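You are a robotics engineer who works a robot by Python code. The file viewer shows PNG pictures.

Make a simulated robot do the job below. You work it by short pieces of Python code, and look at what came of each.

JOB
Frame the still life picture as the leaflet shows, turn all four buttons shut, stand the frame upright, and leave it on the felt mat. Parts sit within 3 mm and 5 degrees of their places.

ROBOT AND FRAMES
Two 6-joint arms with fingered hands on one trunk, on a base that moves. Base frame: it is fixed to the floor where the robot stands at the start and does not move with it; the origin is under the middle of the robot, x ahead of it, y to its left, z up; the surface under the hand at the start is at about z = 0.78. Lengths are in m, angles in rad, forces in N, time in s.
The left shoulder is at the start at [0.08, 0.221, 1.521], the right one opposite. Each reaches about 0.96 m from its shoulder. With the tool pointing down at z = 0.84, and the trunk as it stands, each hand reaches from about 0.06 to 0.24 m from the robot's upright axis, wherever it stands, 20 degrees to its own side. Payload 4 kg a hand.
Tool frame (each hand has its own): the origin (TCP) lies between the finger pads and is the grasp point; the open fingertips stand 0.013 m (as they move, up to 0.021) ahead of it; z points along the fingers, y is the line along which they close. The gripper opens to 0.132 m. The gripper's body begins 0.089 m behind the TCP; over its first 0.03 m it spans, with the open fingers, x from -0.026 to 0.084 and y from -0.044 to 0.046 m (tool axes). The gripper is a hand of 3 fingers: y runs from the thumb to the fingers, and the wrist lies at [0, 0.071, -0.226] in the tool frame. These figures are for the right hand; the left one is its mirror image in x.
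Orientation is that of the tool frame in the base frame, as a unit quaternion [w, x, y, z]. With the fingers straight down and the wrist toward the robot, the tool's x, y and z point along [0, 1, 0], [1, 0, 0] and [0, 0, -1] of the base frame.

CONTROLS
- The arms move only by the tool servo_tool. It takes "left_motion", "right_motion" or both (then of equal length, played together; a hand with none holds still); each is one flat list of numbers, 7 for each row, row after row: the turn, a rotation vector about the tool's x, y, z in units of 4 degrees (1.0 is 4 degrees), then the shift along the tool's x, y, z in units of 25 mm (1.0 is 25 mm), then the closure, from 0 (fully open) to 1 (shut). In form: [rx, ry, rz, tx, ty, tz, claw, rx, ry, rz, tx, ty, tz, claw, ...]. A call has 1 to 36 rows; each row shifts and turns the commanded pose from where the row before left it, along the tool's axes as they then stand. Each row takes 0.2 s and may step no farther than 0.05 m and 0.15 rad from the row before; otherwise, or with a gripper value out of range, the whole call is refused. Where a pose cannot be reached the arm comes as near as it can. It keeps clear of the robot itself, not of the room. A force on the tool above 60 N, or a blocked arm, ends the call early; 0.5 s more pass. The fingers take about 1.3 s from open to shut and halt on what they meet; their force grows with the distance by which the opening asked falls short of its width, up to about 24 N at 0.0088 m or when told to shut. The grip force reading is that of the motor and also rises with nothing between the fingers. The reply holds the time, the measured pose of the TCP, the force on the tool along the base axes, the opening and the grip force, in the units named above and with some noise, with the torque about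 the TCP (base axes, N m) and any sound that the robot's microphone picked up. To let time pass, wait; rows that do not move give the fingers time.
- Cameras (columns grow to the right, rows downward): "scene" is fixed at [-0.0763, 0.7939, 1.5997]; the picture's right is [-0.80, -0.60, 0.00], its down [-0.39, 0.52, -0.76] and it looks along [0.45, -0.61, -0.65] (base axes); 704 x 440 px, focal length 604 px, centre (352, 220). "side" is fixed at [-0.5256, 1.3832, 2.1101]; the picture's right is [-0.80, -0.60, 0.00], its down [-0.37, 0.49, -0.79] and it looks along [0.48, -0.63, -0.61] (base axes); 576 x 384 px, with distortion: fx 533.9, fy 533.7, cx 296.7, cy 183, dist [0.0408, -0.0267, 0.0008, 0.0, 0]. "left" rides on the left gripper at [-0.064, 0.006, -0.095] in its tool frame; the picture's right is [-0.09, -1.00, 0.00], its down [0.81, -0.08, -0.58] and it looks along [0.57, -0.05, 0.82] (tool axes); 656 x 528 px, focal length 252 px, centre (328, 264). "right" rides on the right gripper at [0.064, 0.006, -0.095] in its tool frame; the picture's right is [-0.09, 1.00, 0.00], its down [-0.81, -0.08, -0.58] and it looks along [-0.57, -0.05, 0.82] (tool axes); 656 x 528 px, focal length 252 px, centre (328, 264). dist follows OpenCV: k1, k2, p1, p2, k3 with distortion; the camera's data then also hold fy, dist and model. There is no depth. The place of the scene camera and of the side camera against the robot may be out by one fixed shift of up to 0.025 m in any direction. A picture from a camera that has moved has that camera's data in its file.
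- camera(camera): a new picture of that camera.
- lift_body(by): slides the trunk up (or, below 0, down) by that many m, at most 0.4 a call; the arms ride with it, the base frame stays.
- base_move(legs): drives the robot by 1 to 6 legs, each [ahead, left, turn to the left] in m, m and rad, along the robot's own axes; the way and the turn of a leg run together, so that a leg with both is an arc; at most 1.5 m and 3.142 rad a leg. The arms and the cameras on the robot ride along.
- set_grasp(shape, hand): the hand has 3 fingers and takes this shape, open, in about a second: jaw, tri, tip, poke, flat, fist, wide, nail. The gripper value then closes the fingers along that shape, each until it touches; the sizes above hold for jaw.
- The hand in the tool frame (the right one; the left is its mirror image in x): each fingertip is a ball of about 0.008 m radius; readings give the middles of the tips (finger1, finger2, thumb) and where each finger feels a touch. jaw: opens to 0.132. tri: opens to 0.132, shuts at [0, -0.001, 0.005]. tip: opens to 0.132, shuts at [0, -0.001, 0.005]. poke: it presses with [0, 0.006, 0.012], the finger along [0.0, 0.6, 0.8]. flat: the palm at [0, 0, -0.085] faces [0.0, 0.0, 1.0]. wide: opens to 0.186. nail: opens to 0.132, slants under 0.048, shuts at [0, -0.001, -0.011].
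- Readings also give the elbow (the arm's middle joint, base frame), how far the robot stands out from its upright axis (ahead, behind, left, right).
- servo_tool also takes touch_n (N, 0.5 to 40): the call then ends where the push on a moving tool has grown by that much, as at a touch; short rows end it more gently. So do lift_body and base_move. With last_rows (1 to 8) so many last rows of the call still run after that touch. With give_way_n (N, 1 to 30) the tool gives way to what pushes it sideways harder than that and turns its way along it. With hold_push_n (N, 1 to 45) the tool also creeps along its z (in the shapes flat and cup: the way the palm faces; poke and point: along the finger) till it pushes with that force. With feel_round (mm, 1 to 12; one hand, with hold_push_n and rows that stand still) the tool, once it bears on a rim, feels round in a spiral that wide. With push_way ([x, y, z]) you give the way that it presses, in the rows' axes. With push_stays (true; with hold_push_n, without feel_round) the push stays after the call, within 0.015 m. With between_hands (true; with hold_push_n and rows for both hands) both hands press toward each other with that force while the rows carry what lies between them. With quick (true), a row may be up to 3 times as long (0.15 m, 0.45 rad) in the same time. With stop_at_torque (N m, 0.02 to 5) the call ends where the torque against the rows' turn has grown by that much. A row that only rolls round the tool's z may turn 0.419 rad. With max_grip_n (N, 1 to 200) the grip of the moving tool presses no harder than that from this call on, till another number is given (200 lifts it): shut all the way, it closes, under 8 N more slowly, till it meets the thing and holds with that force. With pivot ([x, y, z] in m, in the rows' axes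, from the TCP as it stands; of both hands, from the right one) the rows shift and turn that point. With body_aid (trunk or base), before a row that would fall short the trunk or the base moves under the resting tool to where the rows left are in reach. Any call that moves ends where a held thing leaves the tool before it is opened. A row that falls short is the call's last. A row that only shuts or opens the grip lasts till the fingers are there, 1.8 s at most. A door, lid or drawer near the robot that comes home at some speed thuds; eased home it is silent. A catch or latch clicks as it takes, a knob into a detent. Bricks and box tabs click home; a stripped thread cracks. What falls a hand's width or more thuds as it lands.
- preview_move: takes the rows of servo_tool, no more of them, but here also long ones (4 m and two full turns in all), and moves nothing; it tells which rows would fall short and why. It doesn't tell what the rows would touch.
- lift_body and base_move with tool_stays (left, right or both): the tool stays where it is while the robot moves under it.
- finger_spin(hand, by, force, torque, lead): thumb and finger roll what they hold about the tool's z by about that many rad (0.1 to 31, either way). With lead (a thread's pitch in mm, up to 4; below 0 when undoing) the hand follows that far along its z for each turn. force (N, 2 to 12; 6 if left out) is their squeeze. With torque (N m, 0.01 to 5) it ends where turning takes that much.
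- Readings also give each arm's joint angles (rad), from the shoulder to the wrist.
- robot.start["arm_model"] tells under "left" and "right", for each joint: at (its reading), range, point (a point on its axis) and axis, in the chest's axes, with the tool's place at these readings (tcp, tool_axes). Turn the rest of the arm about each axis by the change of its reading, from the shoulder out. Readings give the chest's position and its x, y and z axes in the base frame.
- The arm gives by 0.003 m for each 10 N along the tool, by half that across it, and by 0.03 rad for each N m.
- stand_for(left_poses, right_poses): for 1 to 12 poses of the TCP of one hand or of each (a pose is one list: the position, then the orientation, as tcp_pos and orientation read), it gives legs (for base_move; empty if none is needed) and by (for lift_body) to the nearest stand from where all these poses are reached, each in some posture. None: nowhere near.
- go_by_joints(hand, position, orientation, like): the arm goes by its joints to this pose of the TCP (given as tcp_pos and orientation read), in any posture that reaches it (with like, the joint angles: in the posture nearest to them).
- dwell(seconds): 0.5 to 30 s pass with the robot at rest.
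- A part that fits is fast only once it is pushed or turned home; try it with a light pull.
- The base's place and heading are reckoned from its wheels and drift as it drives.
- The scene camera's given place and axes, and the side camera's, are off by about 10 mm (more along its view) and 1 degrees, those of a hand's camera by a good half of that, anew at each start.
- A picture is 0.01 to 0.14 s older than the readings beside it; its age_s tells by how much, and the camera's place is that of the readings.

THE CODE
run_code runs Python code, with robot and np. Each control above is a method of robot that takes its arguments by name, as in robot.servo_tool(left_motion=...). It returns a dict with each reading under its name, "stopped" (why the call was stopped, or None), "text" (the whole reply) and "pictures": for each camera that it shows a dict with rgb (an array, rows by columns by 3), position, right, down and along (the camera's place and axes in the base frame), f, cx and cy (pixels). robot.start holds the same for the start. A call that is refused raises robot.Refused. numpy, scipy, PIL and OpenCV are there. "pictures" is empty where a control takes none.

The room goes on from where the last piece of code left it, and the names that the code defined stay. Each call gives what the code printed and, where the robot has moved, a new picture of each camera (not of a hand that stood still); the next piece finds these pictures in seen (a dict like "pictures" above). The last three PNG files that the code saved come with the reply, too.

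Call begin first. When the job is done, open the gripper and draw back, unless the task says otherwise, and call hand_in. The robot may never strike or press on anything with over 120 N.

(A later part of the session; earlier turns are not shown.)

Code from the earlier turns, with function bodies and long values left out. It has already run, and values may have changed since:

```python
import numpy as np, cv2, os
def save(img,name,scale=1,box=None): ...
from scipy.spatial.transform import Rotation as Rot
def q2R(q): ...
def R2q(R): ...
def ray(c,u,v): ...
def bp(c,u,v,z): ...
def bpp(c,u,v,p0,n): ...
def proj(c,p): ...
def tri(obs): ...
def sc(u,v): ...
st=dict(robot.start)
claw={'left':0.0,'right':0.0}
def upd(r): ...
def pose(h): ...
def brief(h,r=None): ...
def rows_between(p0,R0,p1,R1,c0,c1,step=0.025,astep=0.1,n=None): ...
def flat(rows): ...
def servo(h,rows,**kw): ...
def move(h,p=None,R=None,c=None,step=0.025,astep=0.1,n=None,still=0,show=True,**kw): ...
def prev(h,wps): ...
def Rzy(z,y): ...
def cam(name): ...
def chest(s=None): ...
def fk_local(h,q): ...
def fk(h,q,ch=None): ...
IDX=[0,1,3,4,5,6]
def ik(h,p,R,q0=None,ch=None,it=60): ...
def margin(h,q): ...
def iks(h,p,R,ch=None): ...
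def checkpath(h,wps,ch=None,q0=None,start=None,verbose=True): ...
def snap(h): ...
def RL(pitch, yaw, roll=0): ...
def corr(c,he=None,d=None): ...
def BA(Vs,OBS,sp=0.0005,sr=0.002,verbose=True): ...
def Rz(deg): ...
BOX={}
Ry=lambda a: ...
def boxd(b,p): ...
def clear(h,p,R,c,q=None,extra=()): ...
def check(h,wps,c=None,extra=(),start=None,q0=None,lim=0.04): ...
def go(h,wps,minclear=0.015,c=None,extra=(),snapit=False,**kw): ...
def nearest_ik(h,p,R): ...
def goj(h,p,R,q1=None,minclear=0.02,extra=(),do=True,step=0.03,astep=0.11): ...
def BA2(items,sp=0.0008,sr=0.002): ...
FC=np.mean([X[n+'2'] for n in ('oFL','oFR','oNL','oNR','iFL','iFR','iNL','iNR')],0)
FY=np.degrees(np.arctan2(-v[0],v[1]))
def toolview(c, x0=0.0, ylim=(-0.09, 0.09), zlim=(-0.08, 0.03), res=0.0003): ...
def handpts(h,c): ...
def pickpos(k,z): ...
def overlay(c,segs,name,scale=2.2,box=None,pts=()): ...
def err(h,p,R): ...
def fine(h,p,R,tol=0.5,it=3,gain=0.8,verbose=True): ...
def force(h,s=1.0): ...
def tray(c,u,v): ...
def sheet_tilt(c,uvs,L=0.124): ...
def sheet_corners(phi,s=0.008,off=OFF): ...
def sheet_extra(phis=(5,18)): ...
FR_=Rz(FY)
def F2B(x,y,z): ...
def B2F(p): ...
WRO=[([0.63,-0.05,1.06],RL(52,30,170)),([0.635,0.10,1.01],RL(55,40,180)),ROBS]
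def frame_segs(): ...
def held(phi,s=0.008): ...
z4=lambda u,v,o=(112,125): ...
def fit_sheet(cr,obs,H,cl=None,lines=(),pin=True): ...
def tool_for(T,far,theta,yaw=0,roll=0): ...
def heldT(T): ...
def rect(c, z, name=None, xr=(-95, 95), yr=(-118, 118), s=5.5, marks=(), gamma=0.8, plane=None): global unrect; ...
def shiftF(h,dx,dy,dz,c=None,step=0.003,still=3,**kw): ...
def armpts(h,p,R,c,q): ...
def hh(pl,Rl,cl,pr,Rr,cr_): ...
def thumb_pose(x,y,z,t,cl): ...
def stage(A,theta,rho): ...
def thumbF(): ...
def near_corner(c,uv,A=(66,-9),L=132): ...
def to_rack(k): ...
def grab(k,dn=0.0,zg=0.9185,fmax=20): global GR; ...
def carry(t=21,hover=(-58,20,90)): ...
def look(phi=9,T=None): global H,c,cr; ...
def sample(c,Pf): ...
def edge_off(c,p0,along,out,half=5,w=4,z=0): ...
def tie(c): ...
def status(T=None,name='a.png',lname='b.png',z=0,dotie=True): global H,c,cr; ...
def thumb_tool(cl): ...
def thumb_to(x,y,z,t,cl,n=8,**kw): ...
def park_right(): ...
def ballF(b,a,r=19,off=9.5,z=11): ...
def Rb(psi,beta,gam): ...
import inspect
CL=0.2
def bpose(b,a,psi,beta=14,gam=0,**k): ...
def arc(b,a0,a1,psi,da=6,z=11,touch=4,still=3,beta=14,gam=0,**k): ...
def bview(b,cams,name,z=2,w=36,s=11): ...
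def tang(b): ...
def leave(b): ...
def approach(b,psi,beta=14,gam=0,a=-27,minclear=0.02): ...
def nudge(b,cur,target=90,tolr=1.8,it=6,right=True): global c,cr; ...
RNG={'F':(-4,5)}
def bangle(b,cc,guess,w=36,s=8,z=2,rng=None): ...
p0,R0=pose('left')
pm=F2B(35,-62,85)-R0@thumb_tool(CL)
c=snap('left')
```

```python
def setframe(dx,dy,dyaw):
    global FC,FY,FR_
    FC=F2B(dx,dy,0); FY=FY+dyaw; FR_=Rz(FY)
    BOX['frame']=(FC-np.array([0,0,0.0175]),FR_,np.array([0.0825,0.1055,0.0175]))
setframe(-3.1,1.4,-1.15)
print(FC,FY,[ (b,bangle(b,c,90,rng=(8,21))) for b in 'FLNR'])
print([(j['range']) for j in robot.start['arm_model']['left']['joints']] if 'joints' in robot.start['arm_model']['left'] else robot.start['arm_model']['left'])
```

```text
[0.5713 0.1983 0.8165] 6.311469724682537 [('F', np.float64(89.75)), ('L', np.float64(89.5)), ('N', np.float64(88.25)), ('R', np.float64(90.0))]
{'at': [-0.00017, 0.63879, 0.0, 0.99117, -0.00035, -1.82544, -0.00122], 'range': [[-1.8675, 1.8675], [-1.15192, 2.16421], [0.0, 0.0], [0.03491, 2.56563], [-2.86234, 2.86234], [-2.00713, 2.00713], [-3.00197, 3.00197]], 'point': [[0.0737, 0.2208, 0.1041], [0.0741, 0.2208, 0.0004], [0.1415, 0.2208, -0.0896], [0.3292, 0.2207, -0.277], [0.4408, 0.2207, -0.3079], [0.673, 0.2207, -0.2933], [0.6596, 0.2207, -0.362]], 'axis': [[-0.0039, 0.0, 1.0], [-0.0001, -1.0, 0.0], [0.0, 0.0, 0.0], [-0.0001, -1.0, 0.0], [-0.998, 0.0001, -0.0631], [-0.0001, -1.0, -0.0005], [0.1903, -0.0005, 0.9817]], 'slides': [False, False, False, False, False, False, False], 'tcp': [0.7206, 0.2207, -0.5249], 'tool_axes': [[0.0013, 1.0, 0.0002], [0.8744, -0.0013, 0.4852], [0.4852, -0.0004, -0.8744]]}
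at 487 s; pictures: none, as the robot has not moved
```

```python
import time,itertools
def RyD(a): return Rot.from_euler('y',a,degrees=True).as_matrix()
def Rhand(h,T,rho,phi):
    # in frame axes; thumb outside
    s=1 if h=='left' else -1
    z=np.array([1.,0,0]); y=np.array([0,-s*np.cos(np.radians(rho)),np.sin(np.radians(rho))]); R=np.c_[np.cross(y,z),y,z]
    return RyD(phi)@Rz(-s*T)@R
PX=-56.0
def tiltpose(h,th,T,rho,phi,cl,dx=0,dy=0,gap=0,dz=0,fc=None,fr=None):
    fc=FC if fc is None else fc; fr=FR_ if fr is None else fr
    s=1 if h=='left' else -1
    E=np.array([82.5+dx,dy,-35+dz]); P=E+RyD(th)@np.array([PX-82.5,s*(105.5+8+gap),17.5])
    R=fr@Rhand(h,T,rho,phi); return fc+fr@P/1000-R@thumb_tool(cl),R
def fbox(th,dx=0,dy=0,dz=0):
    E=np.array([82.5+dx,dy,-35+dz]); return (F2B(*(E+RyD(th)@np.array([-82.5,0,17.5]))),FR_@RyD(th),np.array([0.0825,0.1055,0.0175]))
def evalsweep(T,rho,cl,phi0,dphi,dx,hands=('left','right'),ths=(0,30,60,90),verbose=False,dy=0):
    res={}; qs={}
    for h in hands:
        p,R=tiltpose(h,0,T,rho,phi0,cl,dx,dy); best=None
        for l in (0,1.5,-1.5):
            q,e=ik(h,p,R,[0,.3,0,1.3,0,-1.2,l],it=30)
            if e<1e-3: best=q; break
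        if best is None: return None
        q=best; mg=9; cl_={}
        for th in ths:
            p,R=tiltpose(h,th,T,rho,phi0+dphi*th/90,cl,dx,dy); q,e=ik(h,p,R,q,it=30)
            if e>1e-3: return None
            mg=min(mg,margin(h,q)); qs[h,th]=(p,R,q.copy())
            for k,v in clear(h,p,R,cl,q).items():
                if k!='frame': cl_[k]=min(cl_.get(k,(9,'')),v)
            fb=fbox(th,dx,dy); hp=handpts(h,cl)
            cl_['frame']=min(cl_.get('frame',(9,'')),min((boxd(fb,p+R@x)-r,n) for i,(x,r,n) in enumerate(hp) if not 22<=i<=26))
            if verbose: print(h,th,p.round(3),q[IDX].round(2))
        res[h]=(round(mg,2),{k:(round(v[0],3),v[1]) for k,v in cl_.items() if v[0]<0.03})
    if len(hands)==2:
        d=9
        for th in ths:
            A_=armpts('left',*qs['left',th][:2],cl,qs['left',th][2]); B_=armpts('right',*qs['right',th][:2],cl,qs['right',th][2])
            a=np.array([x for x,r in A_]); b=np.array([x for x,r in B_]); ra=np.array([r for x,r in A_]); rb=np.array([r for x,r in B_])
            d=min(d,(np.linalg.norm(a[:,None]-b[None],axis=2)-ra[:,None]-rb[None]).min())
        res['hh']=round(d,3)
    return res
t0=time.time()
for dx in (0,-110):
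  for T,rho,cl in ((20,0,0.5),(20,45,0.4),(25,60,0.3)):
    for phi0,dphi in ((30,90),(40,70),(45,45),(60,0)):
        print(dx,T,rho,cl,phi0,dphi,evalsweep(T,rho,cl,phi0,dphi,dx))
print(time.time()-t0)
```

```text
0 20 0 0.5 30 90 None
0 20 0 0.5 40 70 None
0 20 0 0.5 45 45 None
0 20 0 0.5 60 0 {'left': (np.float64(0.88), {'table': (np.float64(0.01), 'tip'), 'panto': (np.float64(0.022), 'fing'), 'frame': (np.float64(-0.007), 'tip')}), 'right': (np.float64(0.7), {'table': (np.float64(0.01), 'tip'), 'rack': (np.float64(0.008), 'fing'), 'frame': (np.float64(-0.007), 'tip')}), 'hh': np.float64(0.031)}
0 20 45 0.4 30 90 None
0 20 45 0.4 40 70 None
0 20 45 0.4 45 45 None
0 20 45 0.4 60 0 None
0 25 60 0.3 30 90 None
0 25 60 0.3 40 70 None
0 25 60 0.3 45 45 None
0 25 60 0.3 60 0 None
-110 20 0 0.5 30 90 None
-110 20 0 0.5 40 70 None
-110 20 0 0.5 45 45 {'left': (np.float64(0.32), {'table': (np.float64(0.01), 'tip'), 'frame': (np.float64(-0.007), 'tip')}), 'right': (np.float64(0.37), {'table': (np.float64(0.01), 'tip'), 'frame': (np.float64(-0.007), 'tip')}), 'hh': np.float64(0.031)}
-110 20 0 0.5 60 0 {'left': (np.float64(0.67), {'table': (np.float64(0.01), 'tip'), 'frame': (np.float64(-0.007), 'tip')}), 'right': (np.float64(0.54), {'table': (np.float64(0.01), 'tip'), 'frame': (np.float64(-0.007), 'tip')}), 'hh': np.float64(0.031)}
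-110 20 45 0.4 30 90 None
-110 20 45 0.4 40 70 None
-110 20 45 0.4 45 45 None
-110 20 45 0.4 60 0 {'left': (np.float64(0.33), {'table': (np.float64(0.01), 'tip'), 'frame': (np.float64(0.013), 'fing')}), 'right': (np.float64(0.29), {'table': (np.float64(0.01), 'tip'), 'frame': (np.float64(0.013), 'fing')}), 'hh': np.float64(0.064)}
-110 25 60 0.3 30 90 None
-110 25 60 0.3 40 70 None
-110 25 60 0.3 45 45 None
-110 25 60 0.3 60 0 {'left': (np.float64(0.19), {'table': (np.float64(0.01), 'tip'), 'frame': (np.float64(0.014), 'fing')}), 'right': (np.float64(0.28), {'table': (np.float64(0.01), 'tip'), 'frame': (np.float64(0.014), 'fing')}), 'hh': np.float64(0.091)}
2.7070205211639404
at 487 s; pictures: none, as the robot has not moved
```

```python
for h in ('left','right'):
  for T,rho,cl in ((25,0,0.5),(25,45,0.4)):
    for th,phi in ((0,20),(0,35),(0,50),(45,70),(90,60),(90,80),(90,100),(90,120)):
        p,R=tiltpose(h,th,T,rho,phi,cl,-80)
        print(h,T,rho,th,phi,p.round(3),[q[IDX].round(2).tolist() for q in iks(h,p,R)])
```

```text
left 25 0 0 20 [0.407 0.257 0.806] [[0.39, -0.36, 1.14, -0.01, 0.46, -1.65]]
left 25 0 0 35 [0.41  0.257 0.811] [[0.33, -0.43, 1.42, -1.43, -0.08, -0.27], [0.34, -0.43, 1.42, 1.69, 0.08, 2.89]]
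left 25 0 0 50 [0.414 0.258 0.816] [[0.28, -0.4, 1.58, -0.33, -0.47, -1.4], [0.28, -0.4, 1.58, 2.81, 0.47, 1.74]]
left 25 0 45 70 [0.473 0.264 0.912] [[0.21, -0.17, 1.81, -0.24, -1.28, -1.6]]
left 25 0 90 60 [0.572 0.275 0.939] [[0.19, -0.01, 1.67, -0.24, -1.14, -1.54]]
left 25 0 90 80 [0.579 0.276 0.941] [[0.18, 0.22, 1.48, -0.25, -1.51, -1.63]]
left 25 0 90 100 [0.586 0.277 0.941] [[0.17, 0.49, 1.08, -0.27, -1.73, -1.67]]
left 25 0 90 120 [0.594 0.278 0.939] []
left 25 45 0 20 [0.422 0.266 0.838] [[0.48, -0.42, 1.47, 0.48, -0.36, -1.6], [0.48, -0.42, 1.47, -2.66, 0.36, 1.54]]
left 25 45 0 35 [0.432 0.267 0.838] [[0.39, -0.38, 1.6, 0.07, -0.74, -1.17]]
left 25 45 0 50 [0.442 0.268 0.836] [[0.33, -0.26, 1.62, -0.04, -1.12, -1.07]]
left 25 45 45 70 [0.506 0.275 0.921] [[0.25, 0.06, 1.62, -0.11, -1.79, -1.04]]
left 25 45 90 60 [0.603 0.286 0.953] [[0.24, 0.22, 1.49, -0.08, -1.65, -1.0]]
left 25 45 90 80 [0.613 0.287 0.944] [[0.22, 0.48, 1.1, -0.12, -1.87, -1.01]]
left 25 45 90 100 [0.619 0.288 0.932] []
left 25 45 90 120 [0.621 0.288 0.919] []
right 25 0 0 20 [0.424 0.105 0.806] [[-1.13, 0.12, 0.67, -1.51, -1.14, 0.63], [-1.13, 0.13, 0.66, 1.63, 1.14, -2.51]]
right 25 0 0 35 [0.427 0.105 0.811] [[-1.04, 0.0, 1.06, -1.15, -1.05, 0.12]]
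right 25 0 0 50 [0.431 0.106 0.816] [[-0.94, -0.0, 1.23, -0.8, -1.09, -0.31], [-0.94, -0.0, 1.22, 2.35, 1.09, 2.83]]
right 25 0 45 70 [0.49  0.112 0.912] [[-0.72, 0.17, 1.43, -0.41, -1.48, -0.9], [-0.72, 0.17, 1.43, 2.73, 1.48, 2.24]]
right 25 0 90 60 [0.589 0.123 0.939] [[-0.65, 0.32, 1.25, -0.51, -1.29, -0.89], [-0.65, 0.32, 1.25, 2.63, 1.29, 2.25]]
right 25 0 90 80 [0.596 0.124 0.941] [[-0.57, 0.56, 0.97, -0.31, -1.5, -1.07], [-0.57, 0.56, 0.97, 2.83, 1.5, 2.08]]
right 25 0 90 100 [0.603 0.125 0.941] []
right 25 0 90 120 [0.61  0.126 0.939] []
right 25 45 0 20 [0.44  0.1   0.838] [[-0.97, -0.07, 1.19, -0.86, -0.85, 0.52], [-0.97, -0.07, 1.19, 2.29, 0.85, -2.63]]
right 25 45 0 35 [0.45  0.101 0.838] [[-0.86, -0.04, 1.31, -0.46, -1.01, 0.09]]
right 25 45 0 50 [0.46  0.102 0.836] [[-0.75, 0.05, 1.31, -0.22, -1.24, -0.16]]
right 25 45 45 70 [0.524 0.109 0.921] [[-0.58, 0.34, 1.25, -0.02, -1.74, -0.41]]
right 25 45 90 60 [0.621 0.12  0.953] [[-0.54, 0.5, 1.07, -0.1, -1.56, -0.44]]
right 25 45 90 80 [0.631 0.121 0.944] []
right 25 45 90 100 [0.638 0.121 0.932] []
right 25 45 90 120 [0.64  0.122 0.919] []
at 487 s; pictures: none, as the robot has not moved
```

```python
def boxsegs(b):
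    cc,R,hs=b; out=[]
    for ax in range(3):
        o=[i for i in range(3) if i!=ax]
        for s1 in (-1,1):
            for s2 in (-1,1):
                a=np.zeros(3); a[o[0]]=s1*hs[o[0]]; a[o[1]]=s2*hs[o[1]]; b_=a.copy(); a[ax]=-hs[ax]; b_[ax]=hs[ax]
                out.append((cc+R@a,cc+R@b_))
    return out
overlay(c,boxsegs(BOX['rack'])+boxsegs(BOX['frame']),'a.png',4,(300,200,560,440))
out=[]
for T in (15,22,30):
  for rho in (20,35,50):
    for cl in (0.3,0.4,0.5):
        r0=evalsweep(T,rho,cl,42,0,0,ths=(0,)); r1=evalsweep(T,rho,cl,42,46,-115,ths=(0,45,90))
        sl=np.radians(np.interp(cl,[0,0.3,0.5,0.65],[-8,8,18,24])); n=Rhand('left',T,rho,0).T@np.array([0,-1,0])
        comp=(n@[0,np.sin(sl),np.cos(sl)],n@[0,np.cos(sl),-np.sin(sl)],n[0])
        f=lambda r: None if r is None else (float(r['left'][0]),float(r['right'][0]),{k:(float(v[0]),v[1]) for h in ('left','right') for k,v in r[h][1].items() if k!='table'},float(r['hh']))
        print(T,rho,cl,np.round(comp,2),f(r0),'|',f(r1))
```

```text
15 20 0.3 [ 0.38  0.86 -0.33] (0.95, 0.82, {'frame': (0.01, 'fing'), 'rack': (0.018, 'fing')}, -0.024) | None
15 20 0.4 [ 0.46  0.83 -0.33] (0.95, 0.83, {'frame': (0.007, 'tip'), 'rack': (0.014, 'fing')}, -0.012) | (0.16, 0.29, {'frame': (-0.005, 'tip')}, -0.012)
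15 20 0.5 [ 0.53  0.78 -0.33] (0.95, 0.83, {'frame': (0.001, 'tip'), 'rack': (0.01, 'fing')}, -0.0) | (0.16, 0.3, {'frame': (-0.009, 'tip')}, -0.0)
15 35 0.3 [ 0.37  0.75 -0.55] (0.98, 0.84, {'frame': (0.009, 'fing'), 'rack': (0.019, 'fing')}, 0.005) | None
15 35 0.4 [ 0.43  0.71 -0.55] (0.98, 0.85, {'frame': (0.011, 'fing'), 'rack': (0.015, 'fing')}, 0.016) | None
15 35 0.5 [ 0.49  0.67 -0.55] (0.98, 0.86, {'frame': (0.013, 'fing'), 'rack': (0.012, 'fing')}, 0.026) | None
15 50 0.3 [ 0.34  0.58 -0.74] (0.97, 0.84, {'frame': (0.009, 'fing'), 'rack': (0.02, 'fing')}, 0.049) | None
15 50 0.4 [ 0.39  0.55 -0.74] (0.98, 0.85, {'frame': (0.01, 'fing'), 'rack': (0.017, 'fing')}, 0.057) | None
15 50 0.5 [ 0.44  0.51 -0.74] (1.0, 0.86, {'frame': (0.012, 'fing'), 'rack': (0.014, 'fing')}, 0.065) | None
22 20 0.3 [ 0.49  0.81 -0.32] (0.93, 0.96, {'frame': (0.013, 'fing'), 'rack': (0.012, 'fing')}, 0.009) | (0.16, 0.33, {'frame': (0.008, 'tip')}, 0.009)
22 20 0.4 [ 0.56  0.76 -0.32] (0.94, 0.96, {'frame': (0.014, 'tip'), 'rack': (0.008, 'fing')}, 0.032) | (0.16, 0.32, {'frame': (0.002, 'tip')}, 0.032)
22 20 0.5 [ 0.63  0.71 -0.32] (0.94, 0.96, {'frame': (0.008, 'tip'), 'rack': (0.004, 'fing')}, 0.055) | (0.17, 0.31, {'frame': (-0.004, 'tip')}, 0.055)
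22 35 0.3 [ 0.48  0.7  -0.53] (0.98, 0.93, {'frame': (0.013, 'fing'), 'rack': (0.012, 'fing')}, 0.029) | None
22 35 0.4 [ 0.54  0.66 -0.53] (0.98, 0.95, {'frame': (0.015, 'fing'), 'rack': (0.009, 'fing')}, 0.049) | None
22 35 0.5 [ 0.59  0.61 -0.53] (0.98, 0.96, {'frame': (0.017, 'fing'), 'rack': (0.006, 'fing')}, 0.069) | (0.07, 0.26, {'frame': (0.012, 'tip')}, 0.069)
22 50 0.3 [ 0.45  0.54 -0.71] (0.98, 0.91, {'frame': (0.012, 'fing'), 'rack': (0.013, 'fing')}, 0.061) | None
22 50 0.4 [ 0.5   0.5  -0.71] (1.0, 0.92, {'frame': (0.014, 'fing'), 'rack': (0.011, 'fing')}, 0.077) | None
22 50 0.5 [ 0.54  0.45 -0.71] (1.01, 0.94, {'frame': (0.015, 'fing'), 'rack': (0.009, 'fing')}, 0.092) | None
30 20 0.3 [ 0.61  0.74 -0.3 ] (0.94, 1.06, {'frame': (0.017, 'fing'), 'rack': (0.005, 'fing')}, 0.023) | (0.16, 0.32, {'frame': (0.017, 'fing')}, 0.023)
30 20 0.4 [ 0.67  0.68 -0.3 ] (0.95, 1.05, {'frame': (0.019, 'fing'), 'rack': (0.002, 'fing')}, 0.044) | (0.17, 0.32, {'frame': (0.013, 'tip')}, 0.044)
30 20 0.5 [ 0.73  0.62 -0.3 ] (0.96, 1.04, {'frame': (0.015, 'tip'), 'rack': (-0.001, 'fing')}, 0.065) | (0.18, 0.32, {'frame': (0.006, 'tip')}, 0.065)
30 35 0.3 [ 0.59  0.63 -0.5 ] (0.99, 1.05, {'frame': (0.017, 'fing'), 'rack': (0.006, 'fing')}, 0.041) | (0.07, 0.36, {'frame': (0.017, 'fing')}, 0.041)
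30 35 0.4 [ 0.65  0.58 -0.5 ] (1.0, 1.06, {'frame': (0.019, 'fing'), 'rack': (0.003, 'fing')}, 0.059) | (0.08, 0.34, {'frame': (0.019, 'fing')}, 0.059)
30 35 0.5 [ 0.69  0.52 -0.5 ] (1.01, 1.07, {'frame': (0.02, 'fing'), 'rack': (0.0, 'fing')}, 0.078) | (0.08, 0.32, {'frame': (0.015, 'tip')}, 0.078)
30 50 0.3 [ 0.57  0.48 -0.66] (0.97, 0.99, {'frame': (0.016, 'fing'), 'rack': (0.007, 'fing')}, 0.071) | None
30 50 0.4 [ 0.61  0.43 -0.66] (0.98, 1.01, {'frame': (0.018, 'fing'), 'rack': (0.005, 'fing')}, 0.085) | None
30 50 0.5 [ 0.65  0.37 -0.66] (0.99, 1.02, {'frame': (0.019, 'fing'), 'rack': (0.003, 'fing')}, 0.1) | None
at 487 s; pictures: a.png
```

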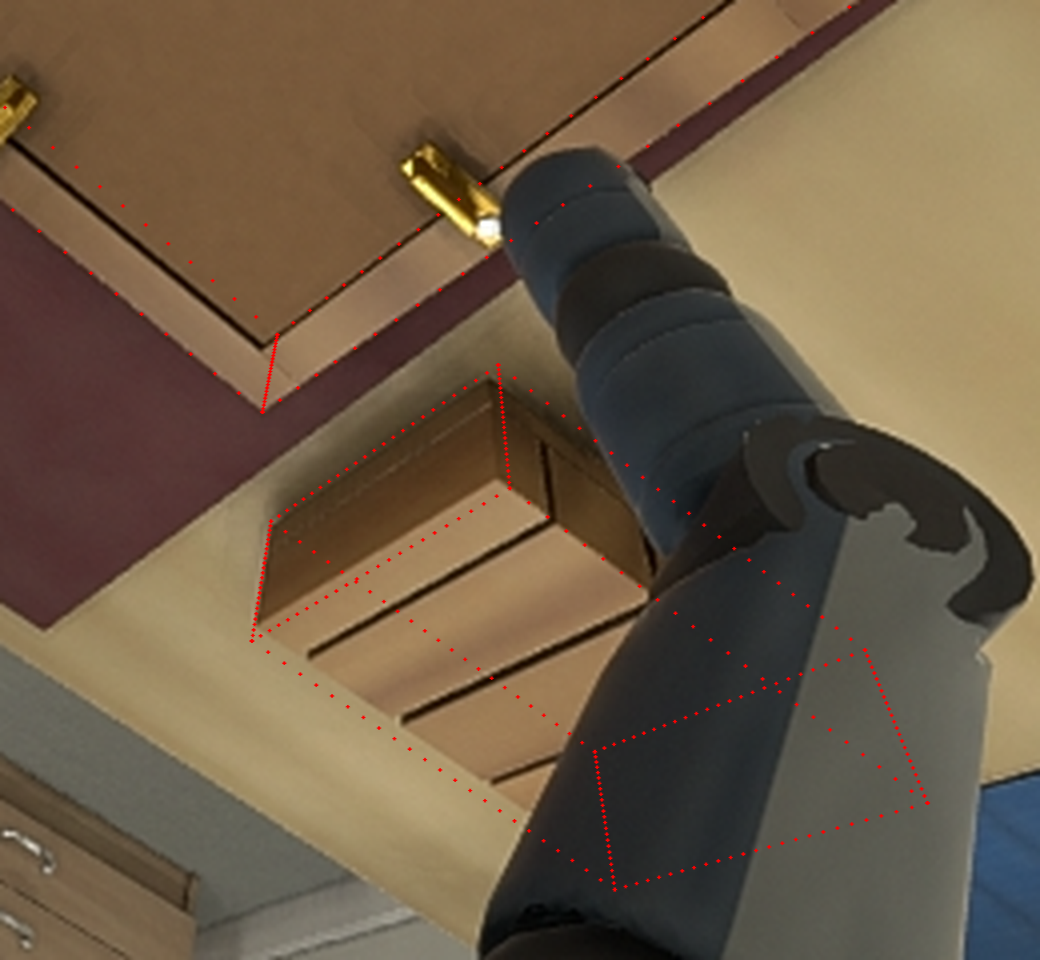

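```python
T_,RHO,CG=21,35,0.35
PH0,PH1=52,78
for dx in (0,-40,-80,-115):
    print(dx,evalsweep(T_,RHO,CG,PH0,0,dx,ths=(0,),dy=-dx*np.tan(np.radians(-3.4))*1.0))
print(evalsweep(T_,RHO,CG,PH0,PH1-PH0,-115,ths=(0,20,40,60,75,90),verbose=True))
for g in (0,5,10):
    p,R=tiltpose('right',0,T_,RHO,PH0,CG,gap=g); print(g,clear('right',p,R,CG)['rack'])
pl,Rl=tiltpose('left',0,T_,RHO,PH0,CG,gap=15,dz=90)
p0,R0=pose('left')
go('left',[(np.array([0.53,0.23,0.96]),R0)],c=CG)
goj('left',pl,Rl,minclear=0.03)
```

```text
0 {'left': (np.float64(0.92), {'table': (np.float64(0.01), 'tip'), 'frame': (np.float64(0.014), 'fing')}), 'right': (np.float64(0.8), {'table': (np.float64(0.01), 'tip'), 'rack': (np.float64(0.012), 'fing'), 'frame': (np.float64(0.014), 'fing')}), 'hh': np.float64(0.038)}
-40 {'left': (np.float64(0.92), {'table': (np.float64(0.01), 'tip'), 'frame': (np.float64(0.014), 'fing')}), 'right': (np.float64(0.75), {'table': (np.float64(0.01), 'tip'), 'rack': (np.float64(0.012), 'fing'), 'frame': (np.float64(0.014), 'fing')}), 'hh': np.float64(0.038)}
-80 {'left': (np.float64(0.86), {'table': (np.float64(0.01), 'tip'), 'frame': (np.float64(0.014), 'fing')}), 'right': (np.float64(0.7), {'table': (np.float64(0.01), 'tip'), 'rack': (np.float64(0.018), 'fing'), 'frame': (np.float64(0.014), 'fing')}), 'hh': np.float64(0.038)}
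-115 {'left': (np.float64(0.77), {'table': (np.float64(0.01), 'tip'), 'frame': (np.float64(0.014), 'fing')}), 'right': (np.float64(0.67), {'table': (np.float64(0.01), 'tip'), 'frame': (np.float64(0.014), 'fing')}), 'hh': np.float64(0.038)}
left 0 [0.405 0.255 0.833] [ 0.23 -0.38  1.71 -0.22 -1.04 -1.  ]
left 20 [0.422 0.257 0.878] [ 0.21 -0.32  1.83 -0.21 -1.32 -1.04]
left 40 [0.455 0.261 0.915] [ 0.19 -0.19  1.85 -0.21 -1.57 -1.07]
left 60 [0.498 0.265 0.939] [ 0.18 -0.01  1.75 -0.22 -1.76 -1.1 ]
left 75 [0.535 0.269 0.947] [ 0.17  0.14  1.61 -0.23 -1.83 -1.11]
left 90 [0.573 0.274 0.945] [ 0.16  0.29  1.4  -0.24 -1.86 -1.11]
right 0 [0.421 0.106 0.833] [-0.89  0.02  1.34 -0.36 -1.34 -0.1 ]
right 20 [0.439 0.108 0.878] [-0.82  0.06  1.46 -0.28 -1.54 -0.25]
right 40 [0.471 0.112 0.915] [-0.74  0.17  1.46 -0.22 -1.69 -0.37]
right 60 [0.515 0.117 0.939] [-0.66  0.33  1.33 -0.18 -1.79 -0.47]
right 75 [0.552 0.121 0.947] [-0.61  0.47  1.13 -0.15 -1.8  -0.52]
right 90 [0.59  0.125 0.945] [-0.56  0.66  0.81 -0.12 -1.73 -0.56]
{'left': (np.float64(0.15), {'table': (np.float64(0.01), 'tip'), 'frame': (np.float64(0.013), 'fing')}), 'right': (np.float64(0.21), {'table': (np.float64(0.01), 'tip'), 'frame': (np.float64(0.013), 'fing')}), 'hh': np.float64(0.038)}
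0 (np.float64(0.012452012608465632), 'fing')
5 (np.float64(0.007809169878552494), 'fing')
10 (np.float64(0.003401325234075542), 'fing')
to [0.53 0.23 0.96] q [ 0.05  0.17  1.62  0.36 -1.51  2.24] mg 0.50 err 0.0002 jump 0.06 
left p [0.5291 0.2318 0.9602] z [-0.153  0.186 -0.971] y [-0.617  0.749  0.241] F [0.7, 0.4, 0.0] T [-0.01, -0.02, 0.03] gap 0.0845 grip 0.1 stop None
n 31 q1 [ 0.23 -0.13  1.76 -0.19 -1.34 -1.07] frame:0.068(tip) panto:0.033(tip)
left p [0.516  0.2812 0.9247] z [ 0.607 -0.289 -0.74 ] y [ 0.361 -0.729  0.581] F [1.2, -0.7, 0.7] T [0.0, -0.04, 0.03] gap 0.0869 grip 0.1 stop None
at 495 s; pictures: scene, left, side
```

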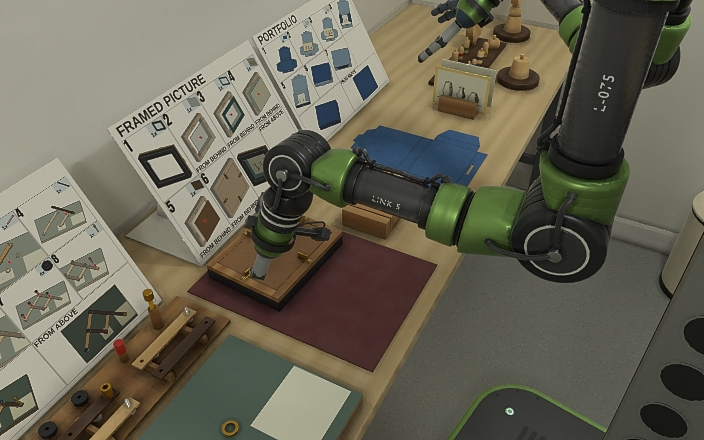

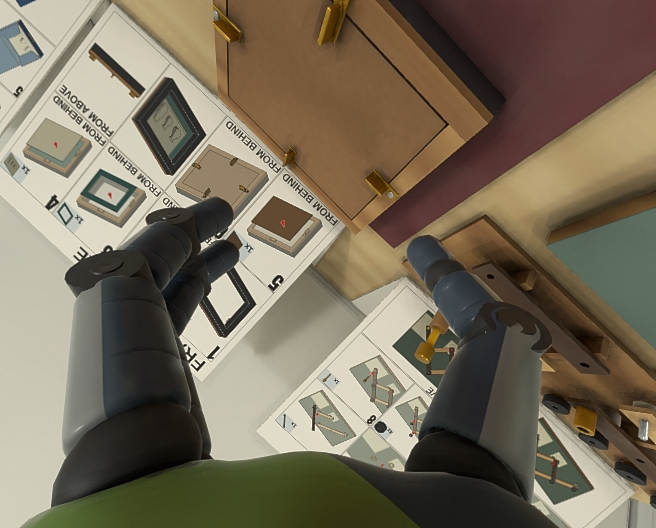

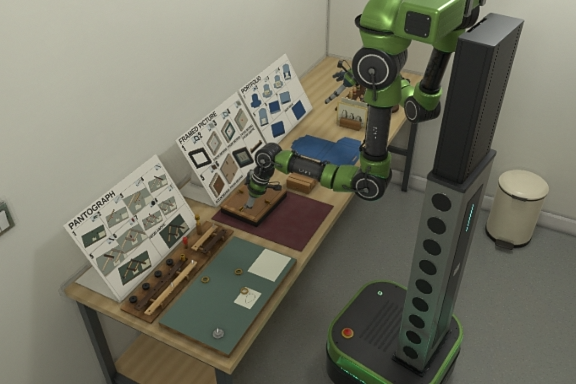

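```python
move('right',c=CG,n=4,still=1,show=False)
pr,Rr=tiltpose('right',0,T_,RHO,PH0,CG,gap=15,dz=90)
print(hh(*pose('left'),CG,pr,Rr,CG))
pm=pr+np.array([0,-0.08,0.03])
ok=goj('right',pm,Rr,minclear=0.03)
if ok: ok=go('right',[(pr,Rr)],snapit=True)
cr=snap('right'); c=snap('left')
overlay(cr,boxsegs(BOX['frame'])+boxsegs(BOX['rack']),'a.png',2)
overlay(c,boxsegs(BOX['frame']),'b.png',3,(180,0,560,300))
print(st['left_fingertips'],st['right_fingertips'])
```

```text
0.067
n 23 q1 [-0.53  0.07  1.64 -0.31 -1.55 -0.56] 
right p [0.5378 0.0234 0.9532] z [ 0.529  0.421 -0.737] y [0.186 0.789 0.585] F [0.4, 0.4, 0.7] T [-0.01, 0.02, 0.02] gap 0.0854 grip 0.1 stop None
to [0.5373 0.1042 0.9227] q [-0.68  0.2   1.39 -0.33 -1.48 -0.38] mg 0.47 err 0.0000 jump 0.06 
right p [0.5365 0.1055 0.9211] z [ 0.531  0.42  -0.736] y [0.186 0.79  0.584] F [-0.2, -0.2, -0.1] T [0.01, -0.01, 0.02] gap 0.0854 grip 0.0 stop None
[[-0.0123, 0.0517, 0.0049], [0.0124, 0.0503, 0.0055], [0.0005, -0.0515, 0.0036]] [[0.0114, 0.0493, 0.0064], [-0.012, 0.0502, 0.0056], [-0.0001, -0.0519, 0.0038]]
at 506 s; pictures: scene, right, side, a.png, b.png
```

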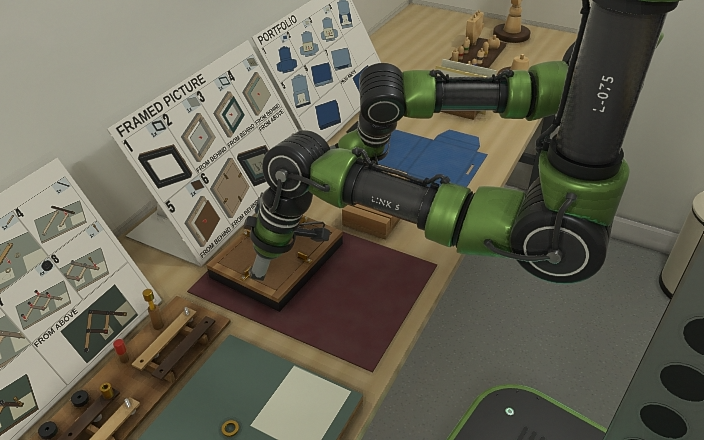

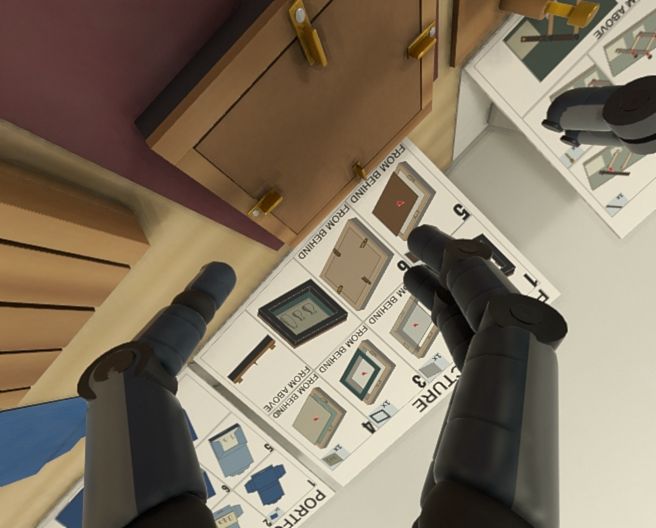

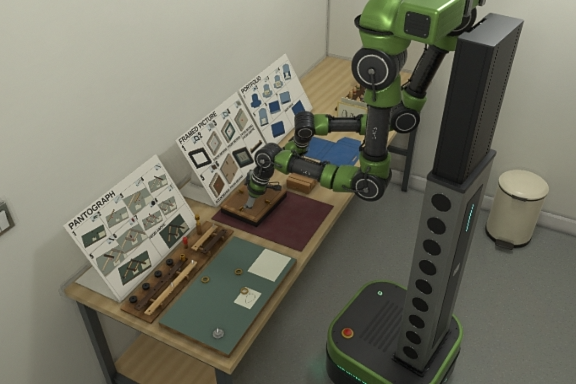

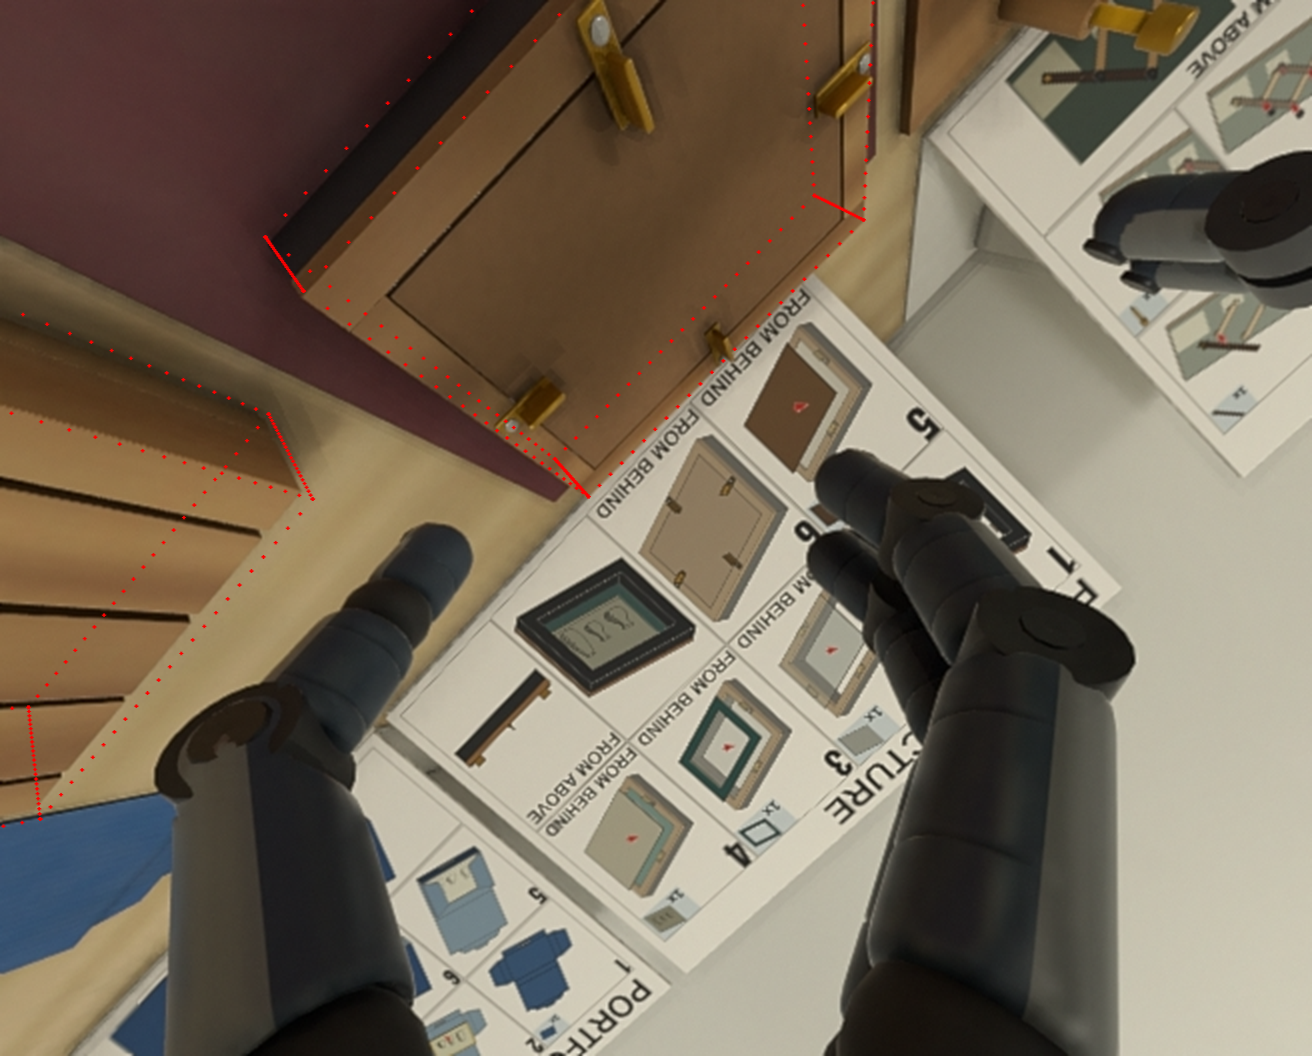

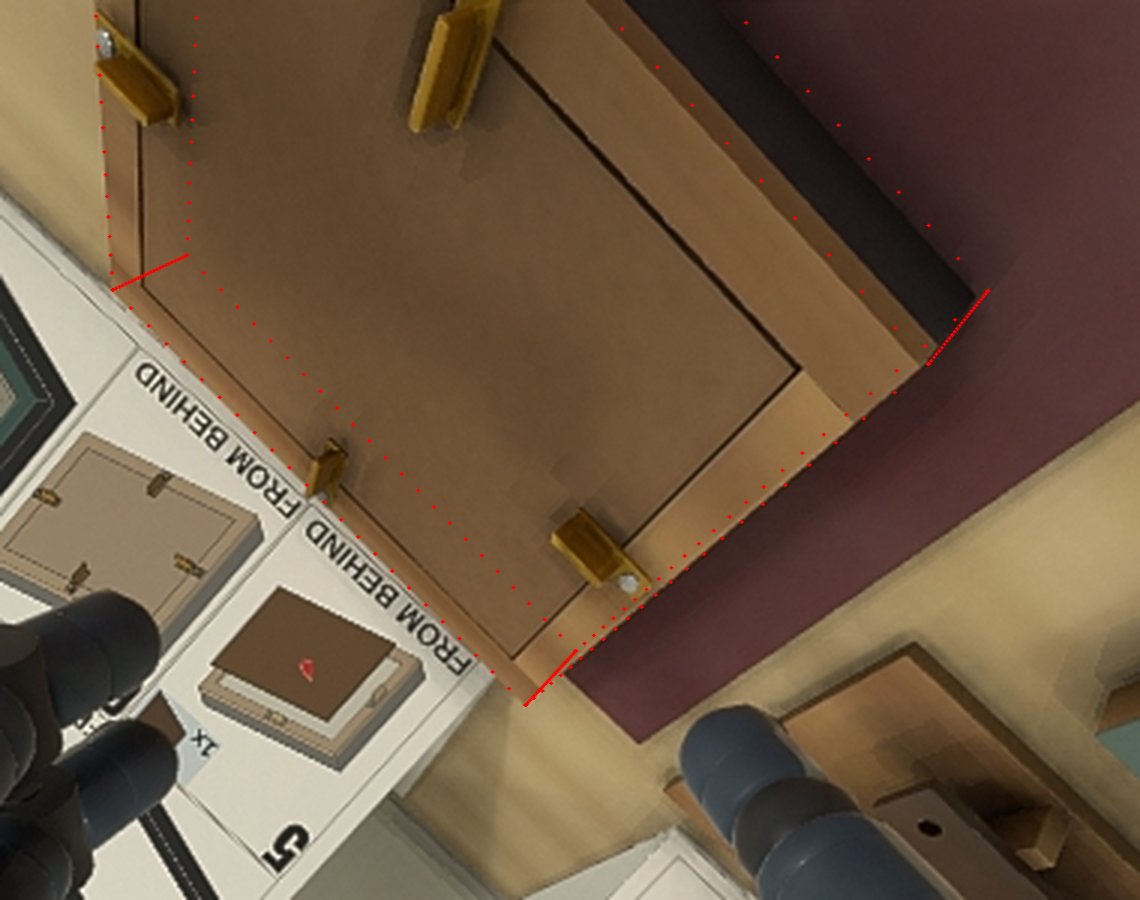

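```python
def both(path,still=2,**kw):
    # path: list of ((pl,Rl),(pr,Rr)); rows start from the measured poses unless start is given
    start=kw.pop('start',None) or (pose('left'),pose('right'))
    rows={'left':[],'right':[]}; cur=list(start)
    for w in path:
        for i,h in enumerate(('left','right')):
            rows[h]+=rows_between(*cur[i],*w[i],claw[h],claw[h],n=1); cur[i]=w[i]
    for h in rows: rows[h]+=[[0]*6+[claw[h]]]*still
    assert len(rows['left'])<=36
    r=upd(robot.servo_tool(left_motion=flat(rows['left']),right_motion=flat(rows['right']),**kw))
    if r['stopped'] or 'out of reach' in r['text']: print(r['text'])
    return r
def thumbH(h):
    p,R=pose(h); return B2F(p+R@np.array(st[h+'_fingertips'][2]))
def TP(th,phi,**k): return tuple(tiltpose(h,th,T_,RHO,phi,CG,**k) for h in ('left','right'))
def rep(r=None):
    for h in ('left','right'):
        f=np.array(st[h+'_mean force'] if r is None or h+'_mean force' in r else st[h+'_contact_force'])
        print(h,'thumb',thumbH(h).round(1),'F',(FR_.T@f).round(2),'gap',st[h+'_finger_gap'],'grip',st[h+'_grasp_force'],'touch',None if r is None else r.get(h+'_touch'))
path=[TP(0,PH0,gap=g,dz=z) for g,z in zip(np.linspace(13,5,6),np.linspace(80,30,6))]
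r=both(path,still=3); rep(r)
cr=snap('right'); c=snap('left')
overlay(cr,boxsegs(BOX['frame'])+boxsegs(BOX['rack']),'a.png',3,(0,0,450,380))
overlay(c,boxsegs(BOX['frame']),'b.png',3,(200,0,656,380))
```

```text
left thumb [-53.4 117.9  12.7] F [ 0.04 -0.26  0.02] gap 0.0869 grip 0.0 touch None
right thumb [ -55.5 -119.3   14.3] F [-0.02  0.23 -0.15] gap 0.0854 grip 0.0 touch None
at 508 s; pictures: scene, right, left, side, a.png, b.png
```

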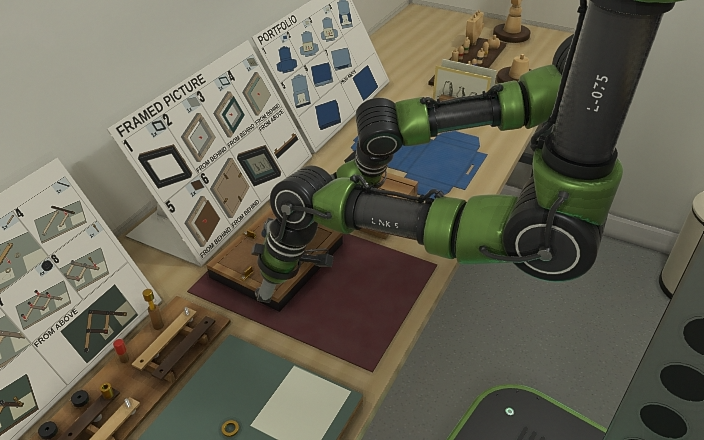

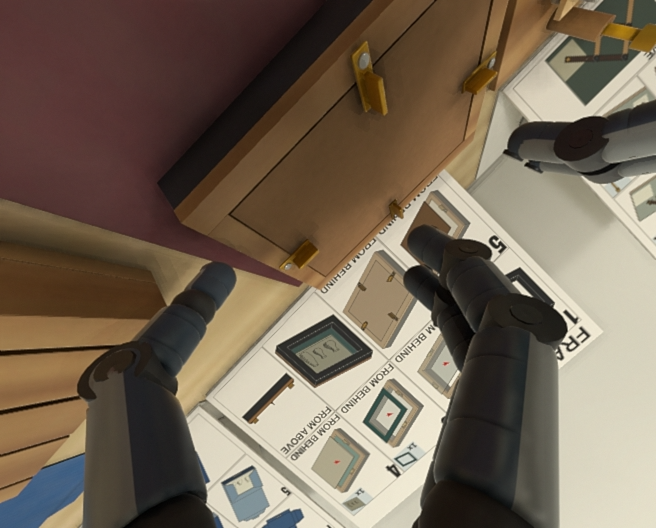

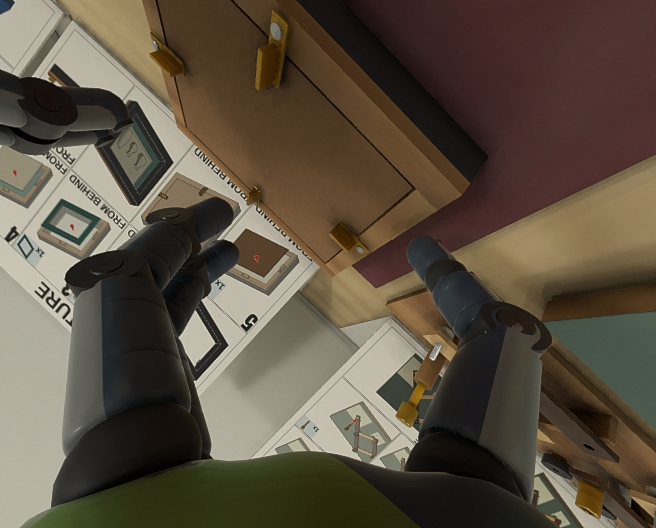

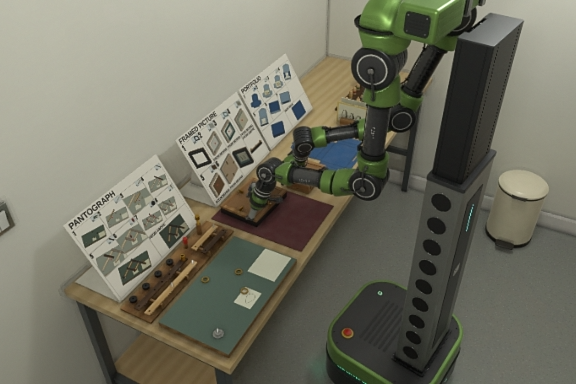

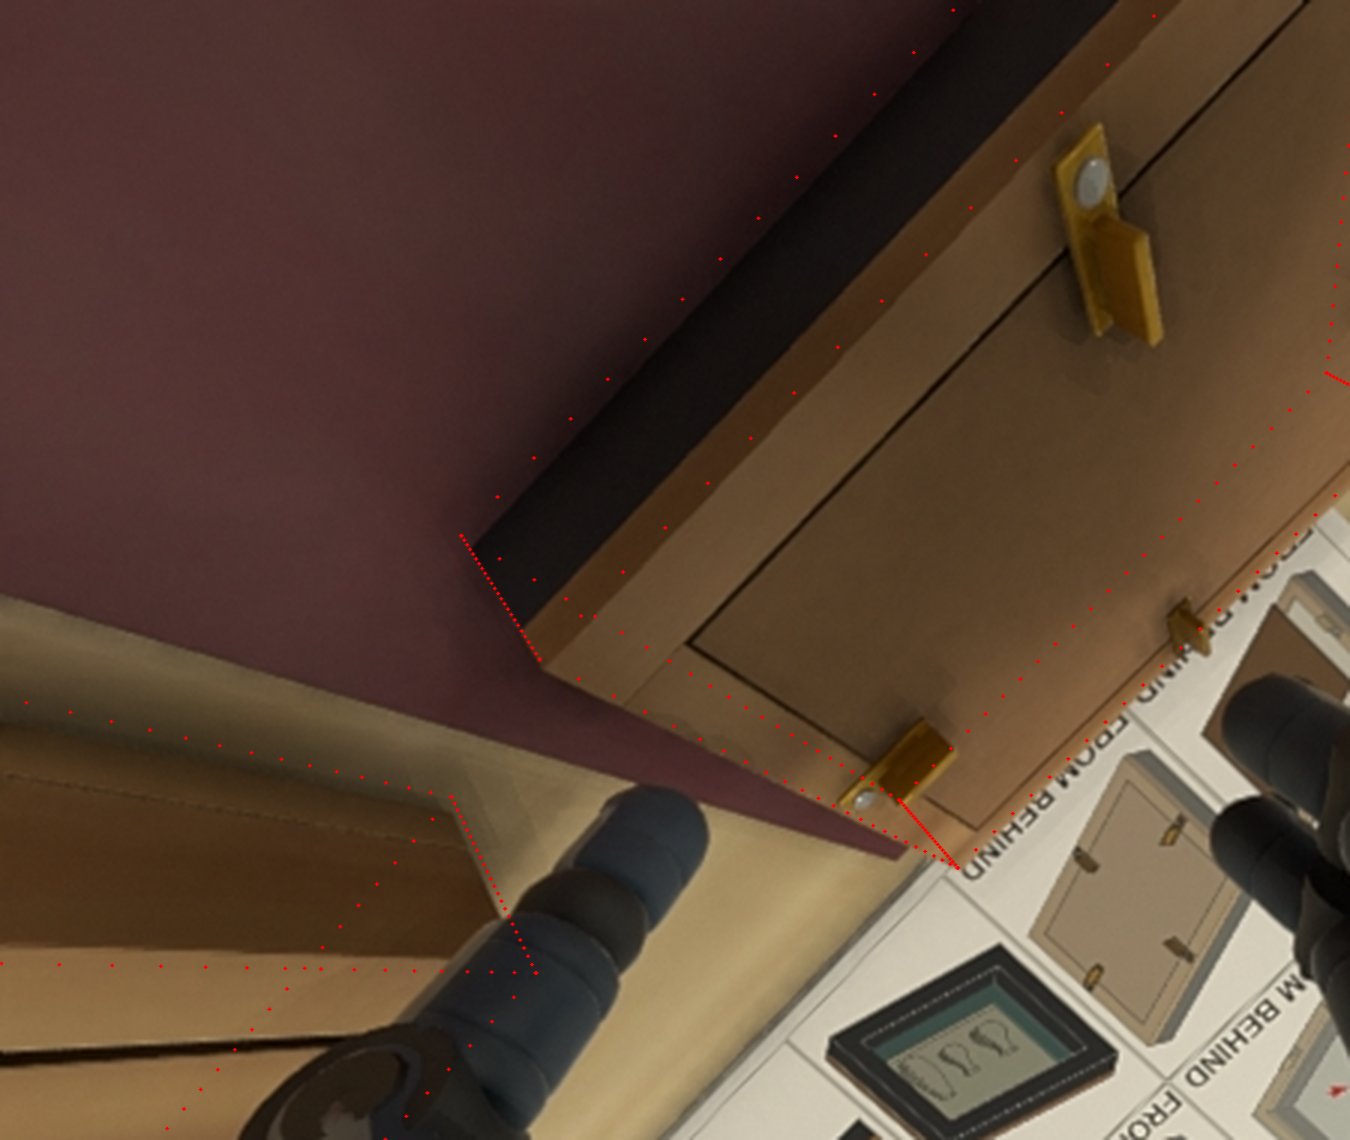

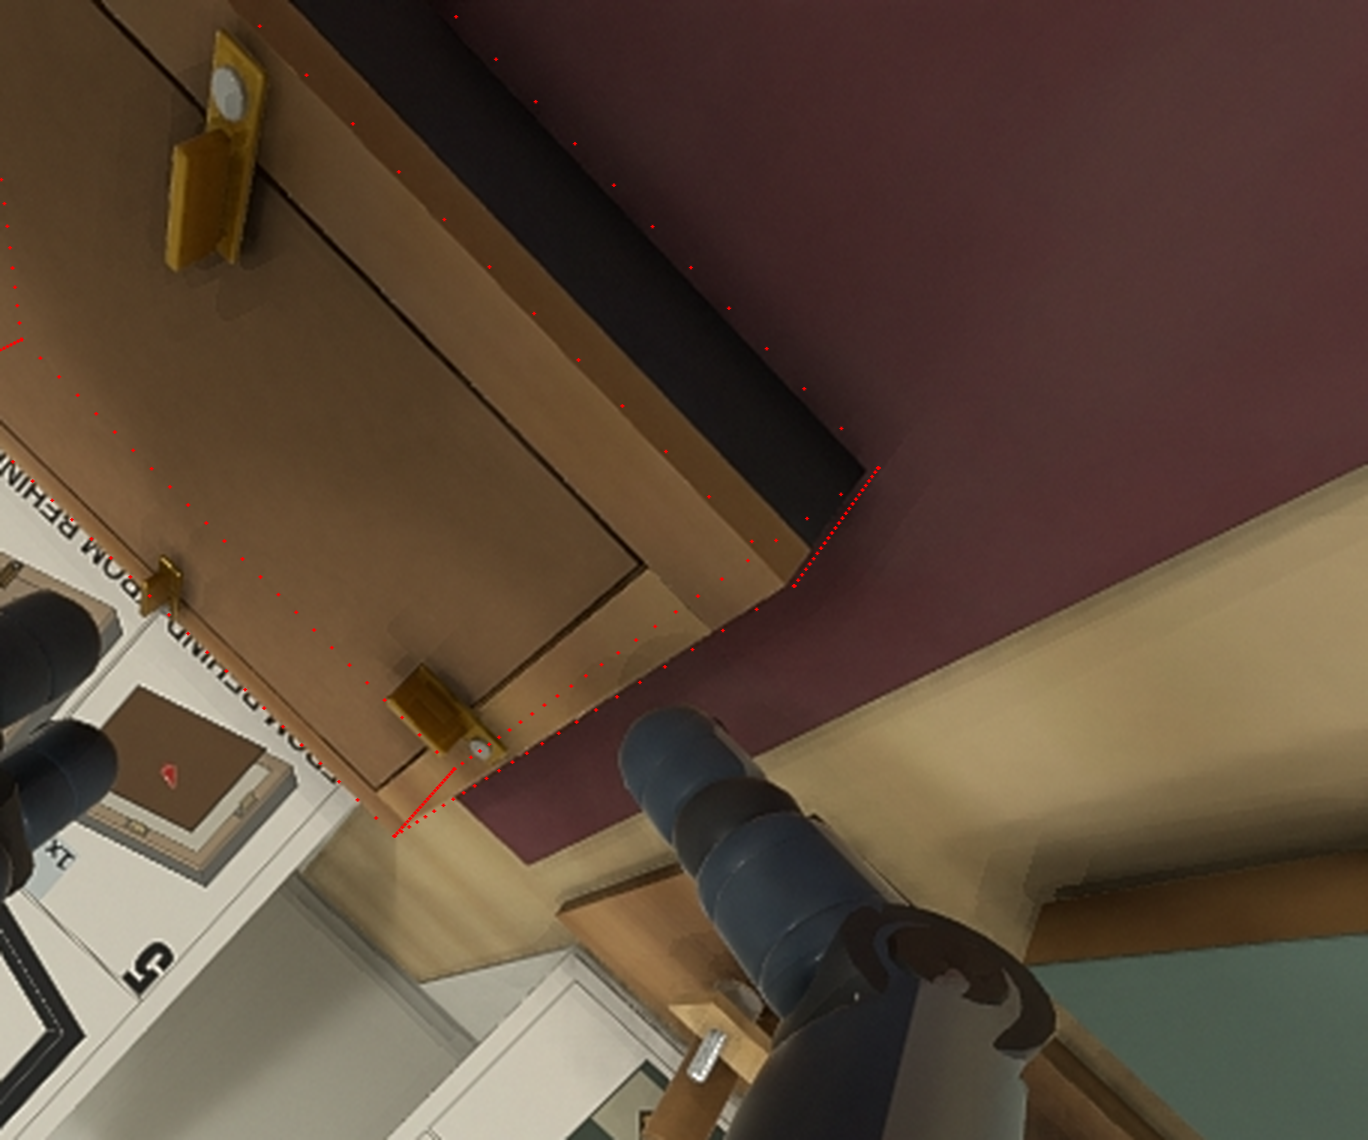

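```python
path=[TP(0,PH0,gap=4.5,dz=z) for z in np.linspace(26,2,7)]
r=both(path,still=3,touch_n=3); rep(r)
F0={h:force(h,2.0) for h in ('left','right')}; print(F0)
cr=snap('right'); c=snap('left')
overlay(cr,boxsegs(BOX['frame'])+boxsegs(BOX['rack']),'a.png',3,(0,60,400,420))
overlay(c,boxsegs(BOX['frame']),'b.png',3,(256,60,656,420))
```

```text
left thumb [-55.6 114.9 -11.7] F [-0.21  0.13  0.09] gap 0.0869 grip 0.0 touch None
right thumb [ -55.4 -116.8  -14.9] F [-0.01 -0.13 -0.03] gap 0.0854 grip 0.0 touch None
{'left': array([-0.08, -0.14, -0.18]), 'right': array([-0.11, -0.03,  0.1 ])}
at 514 s; pictures: scene, right, left, side, a.png, b.png
```

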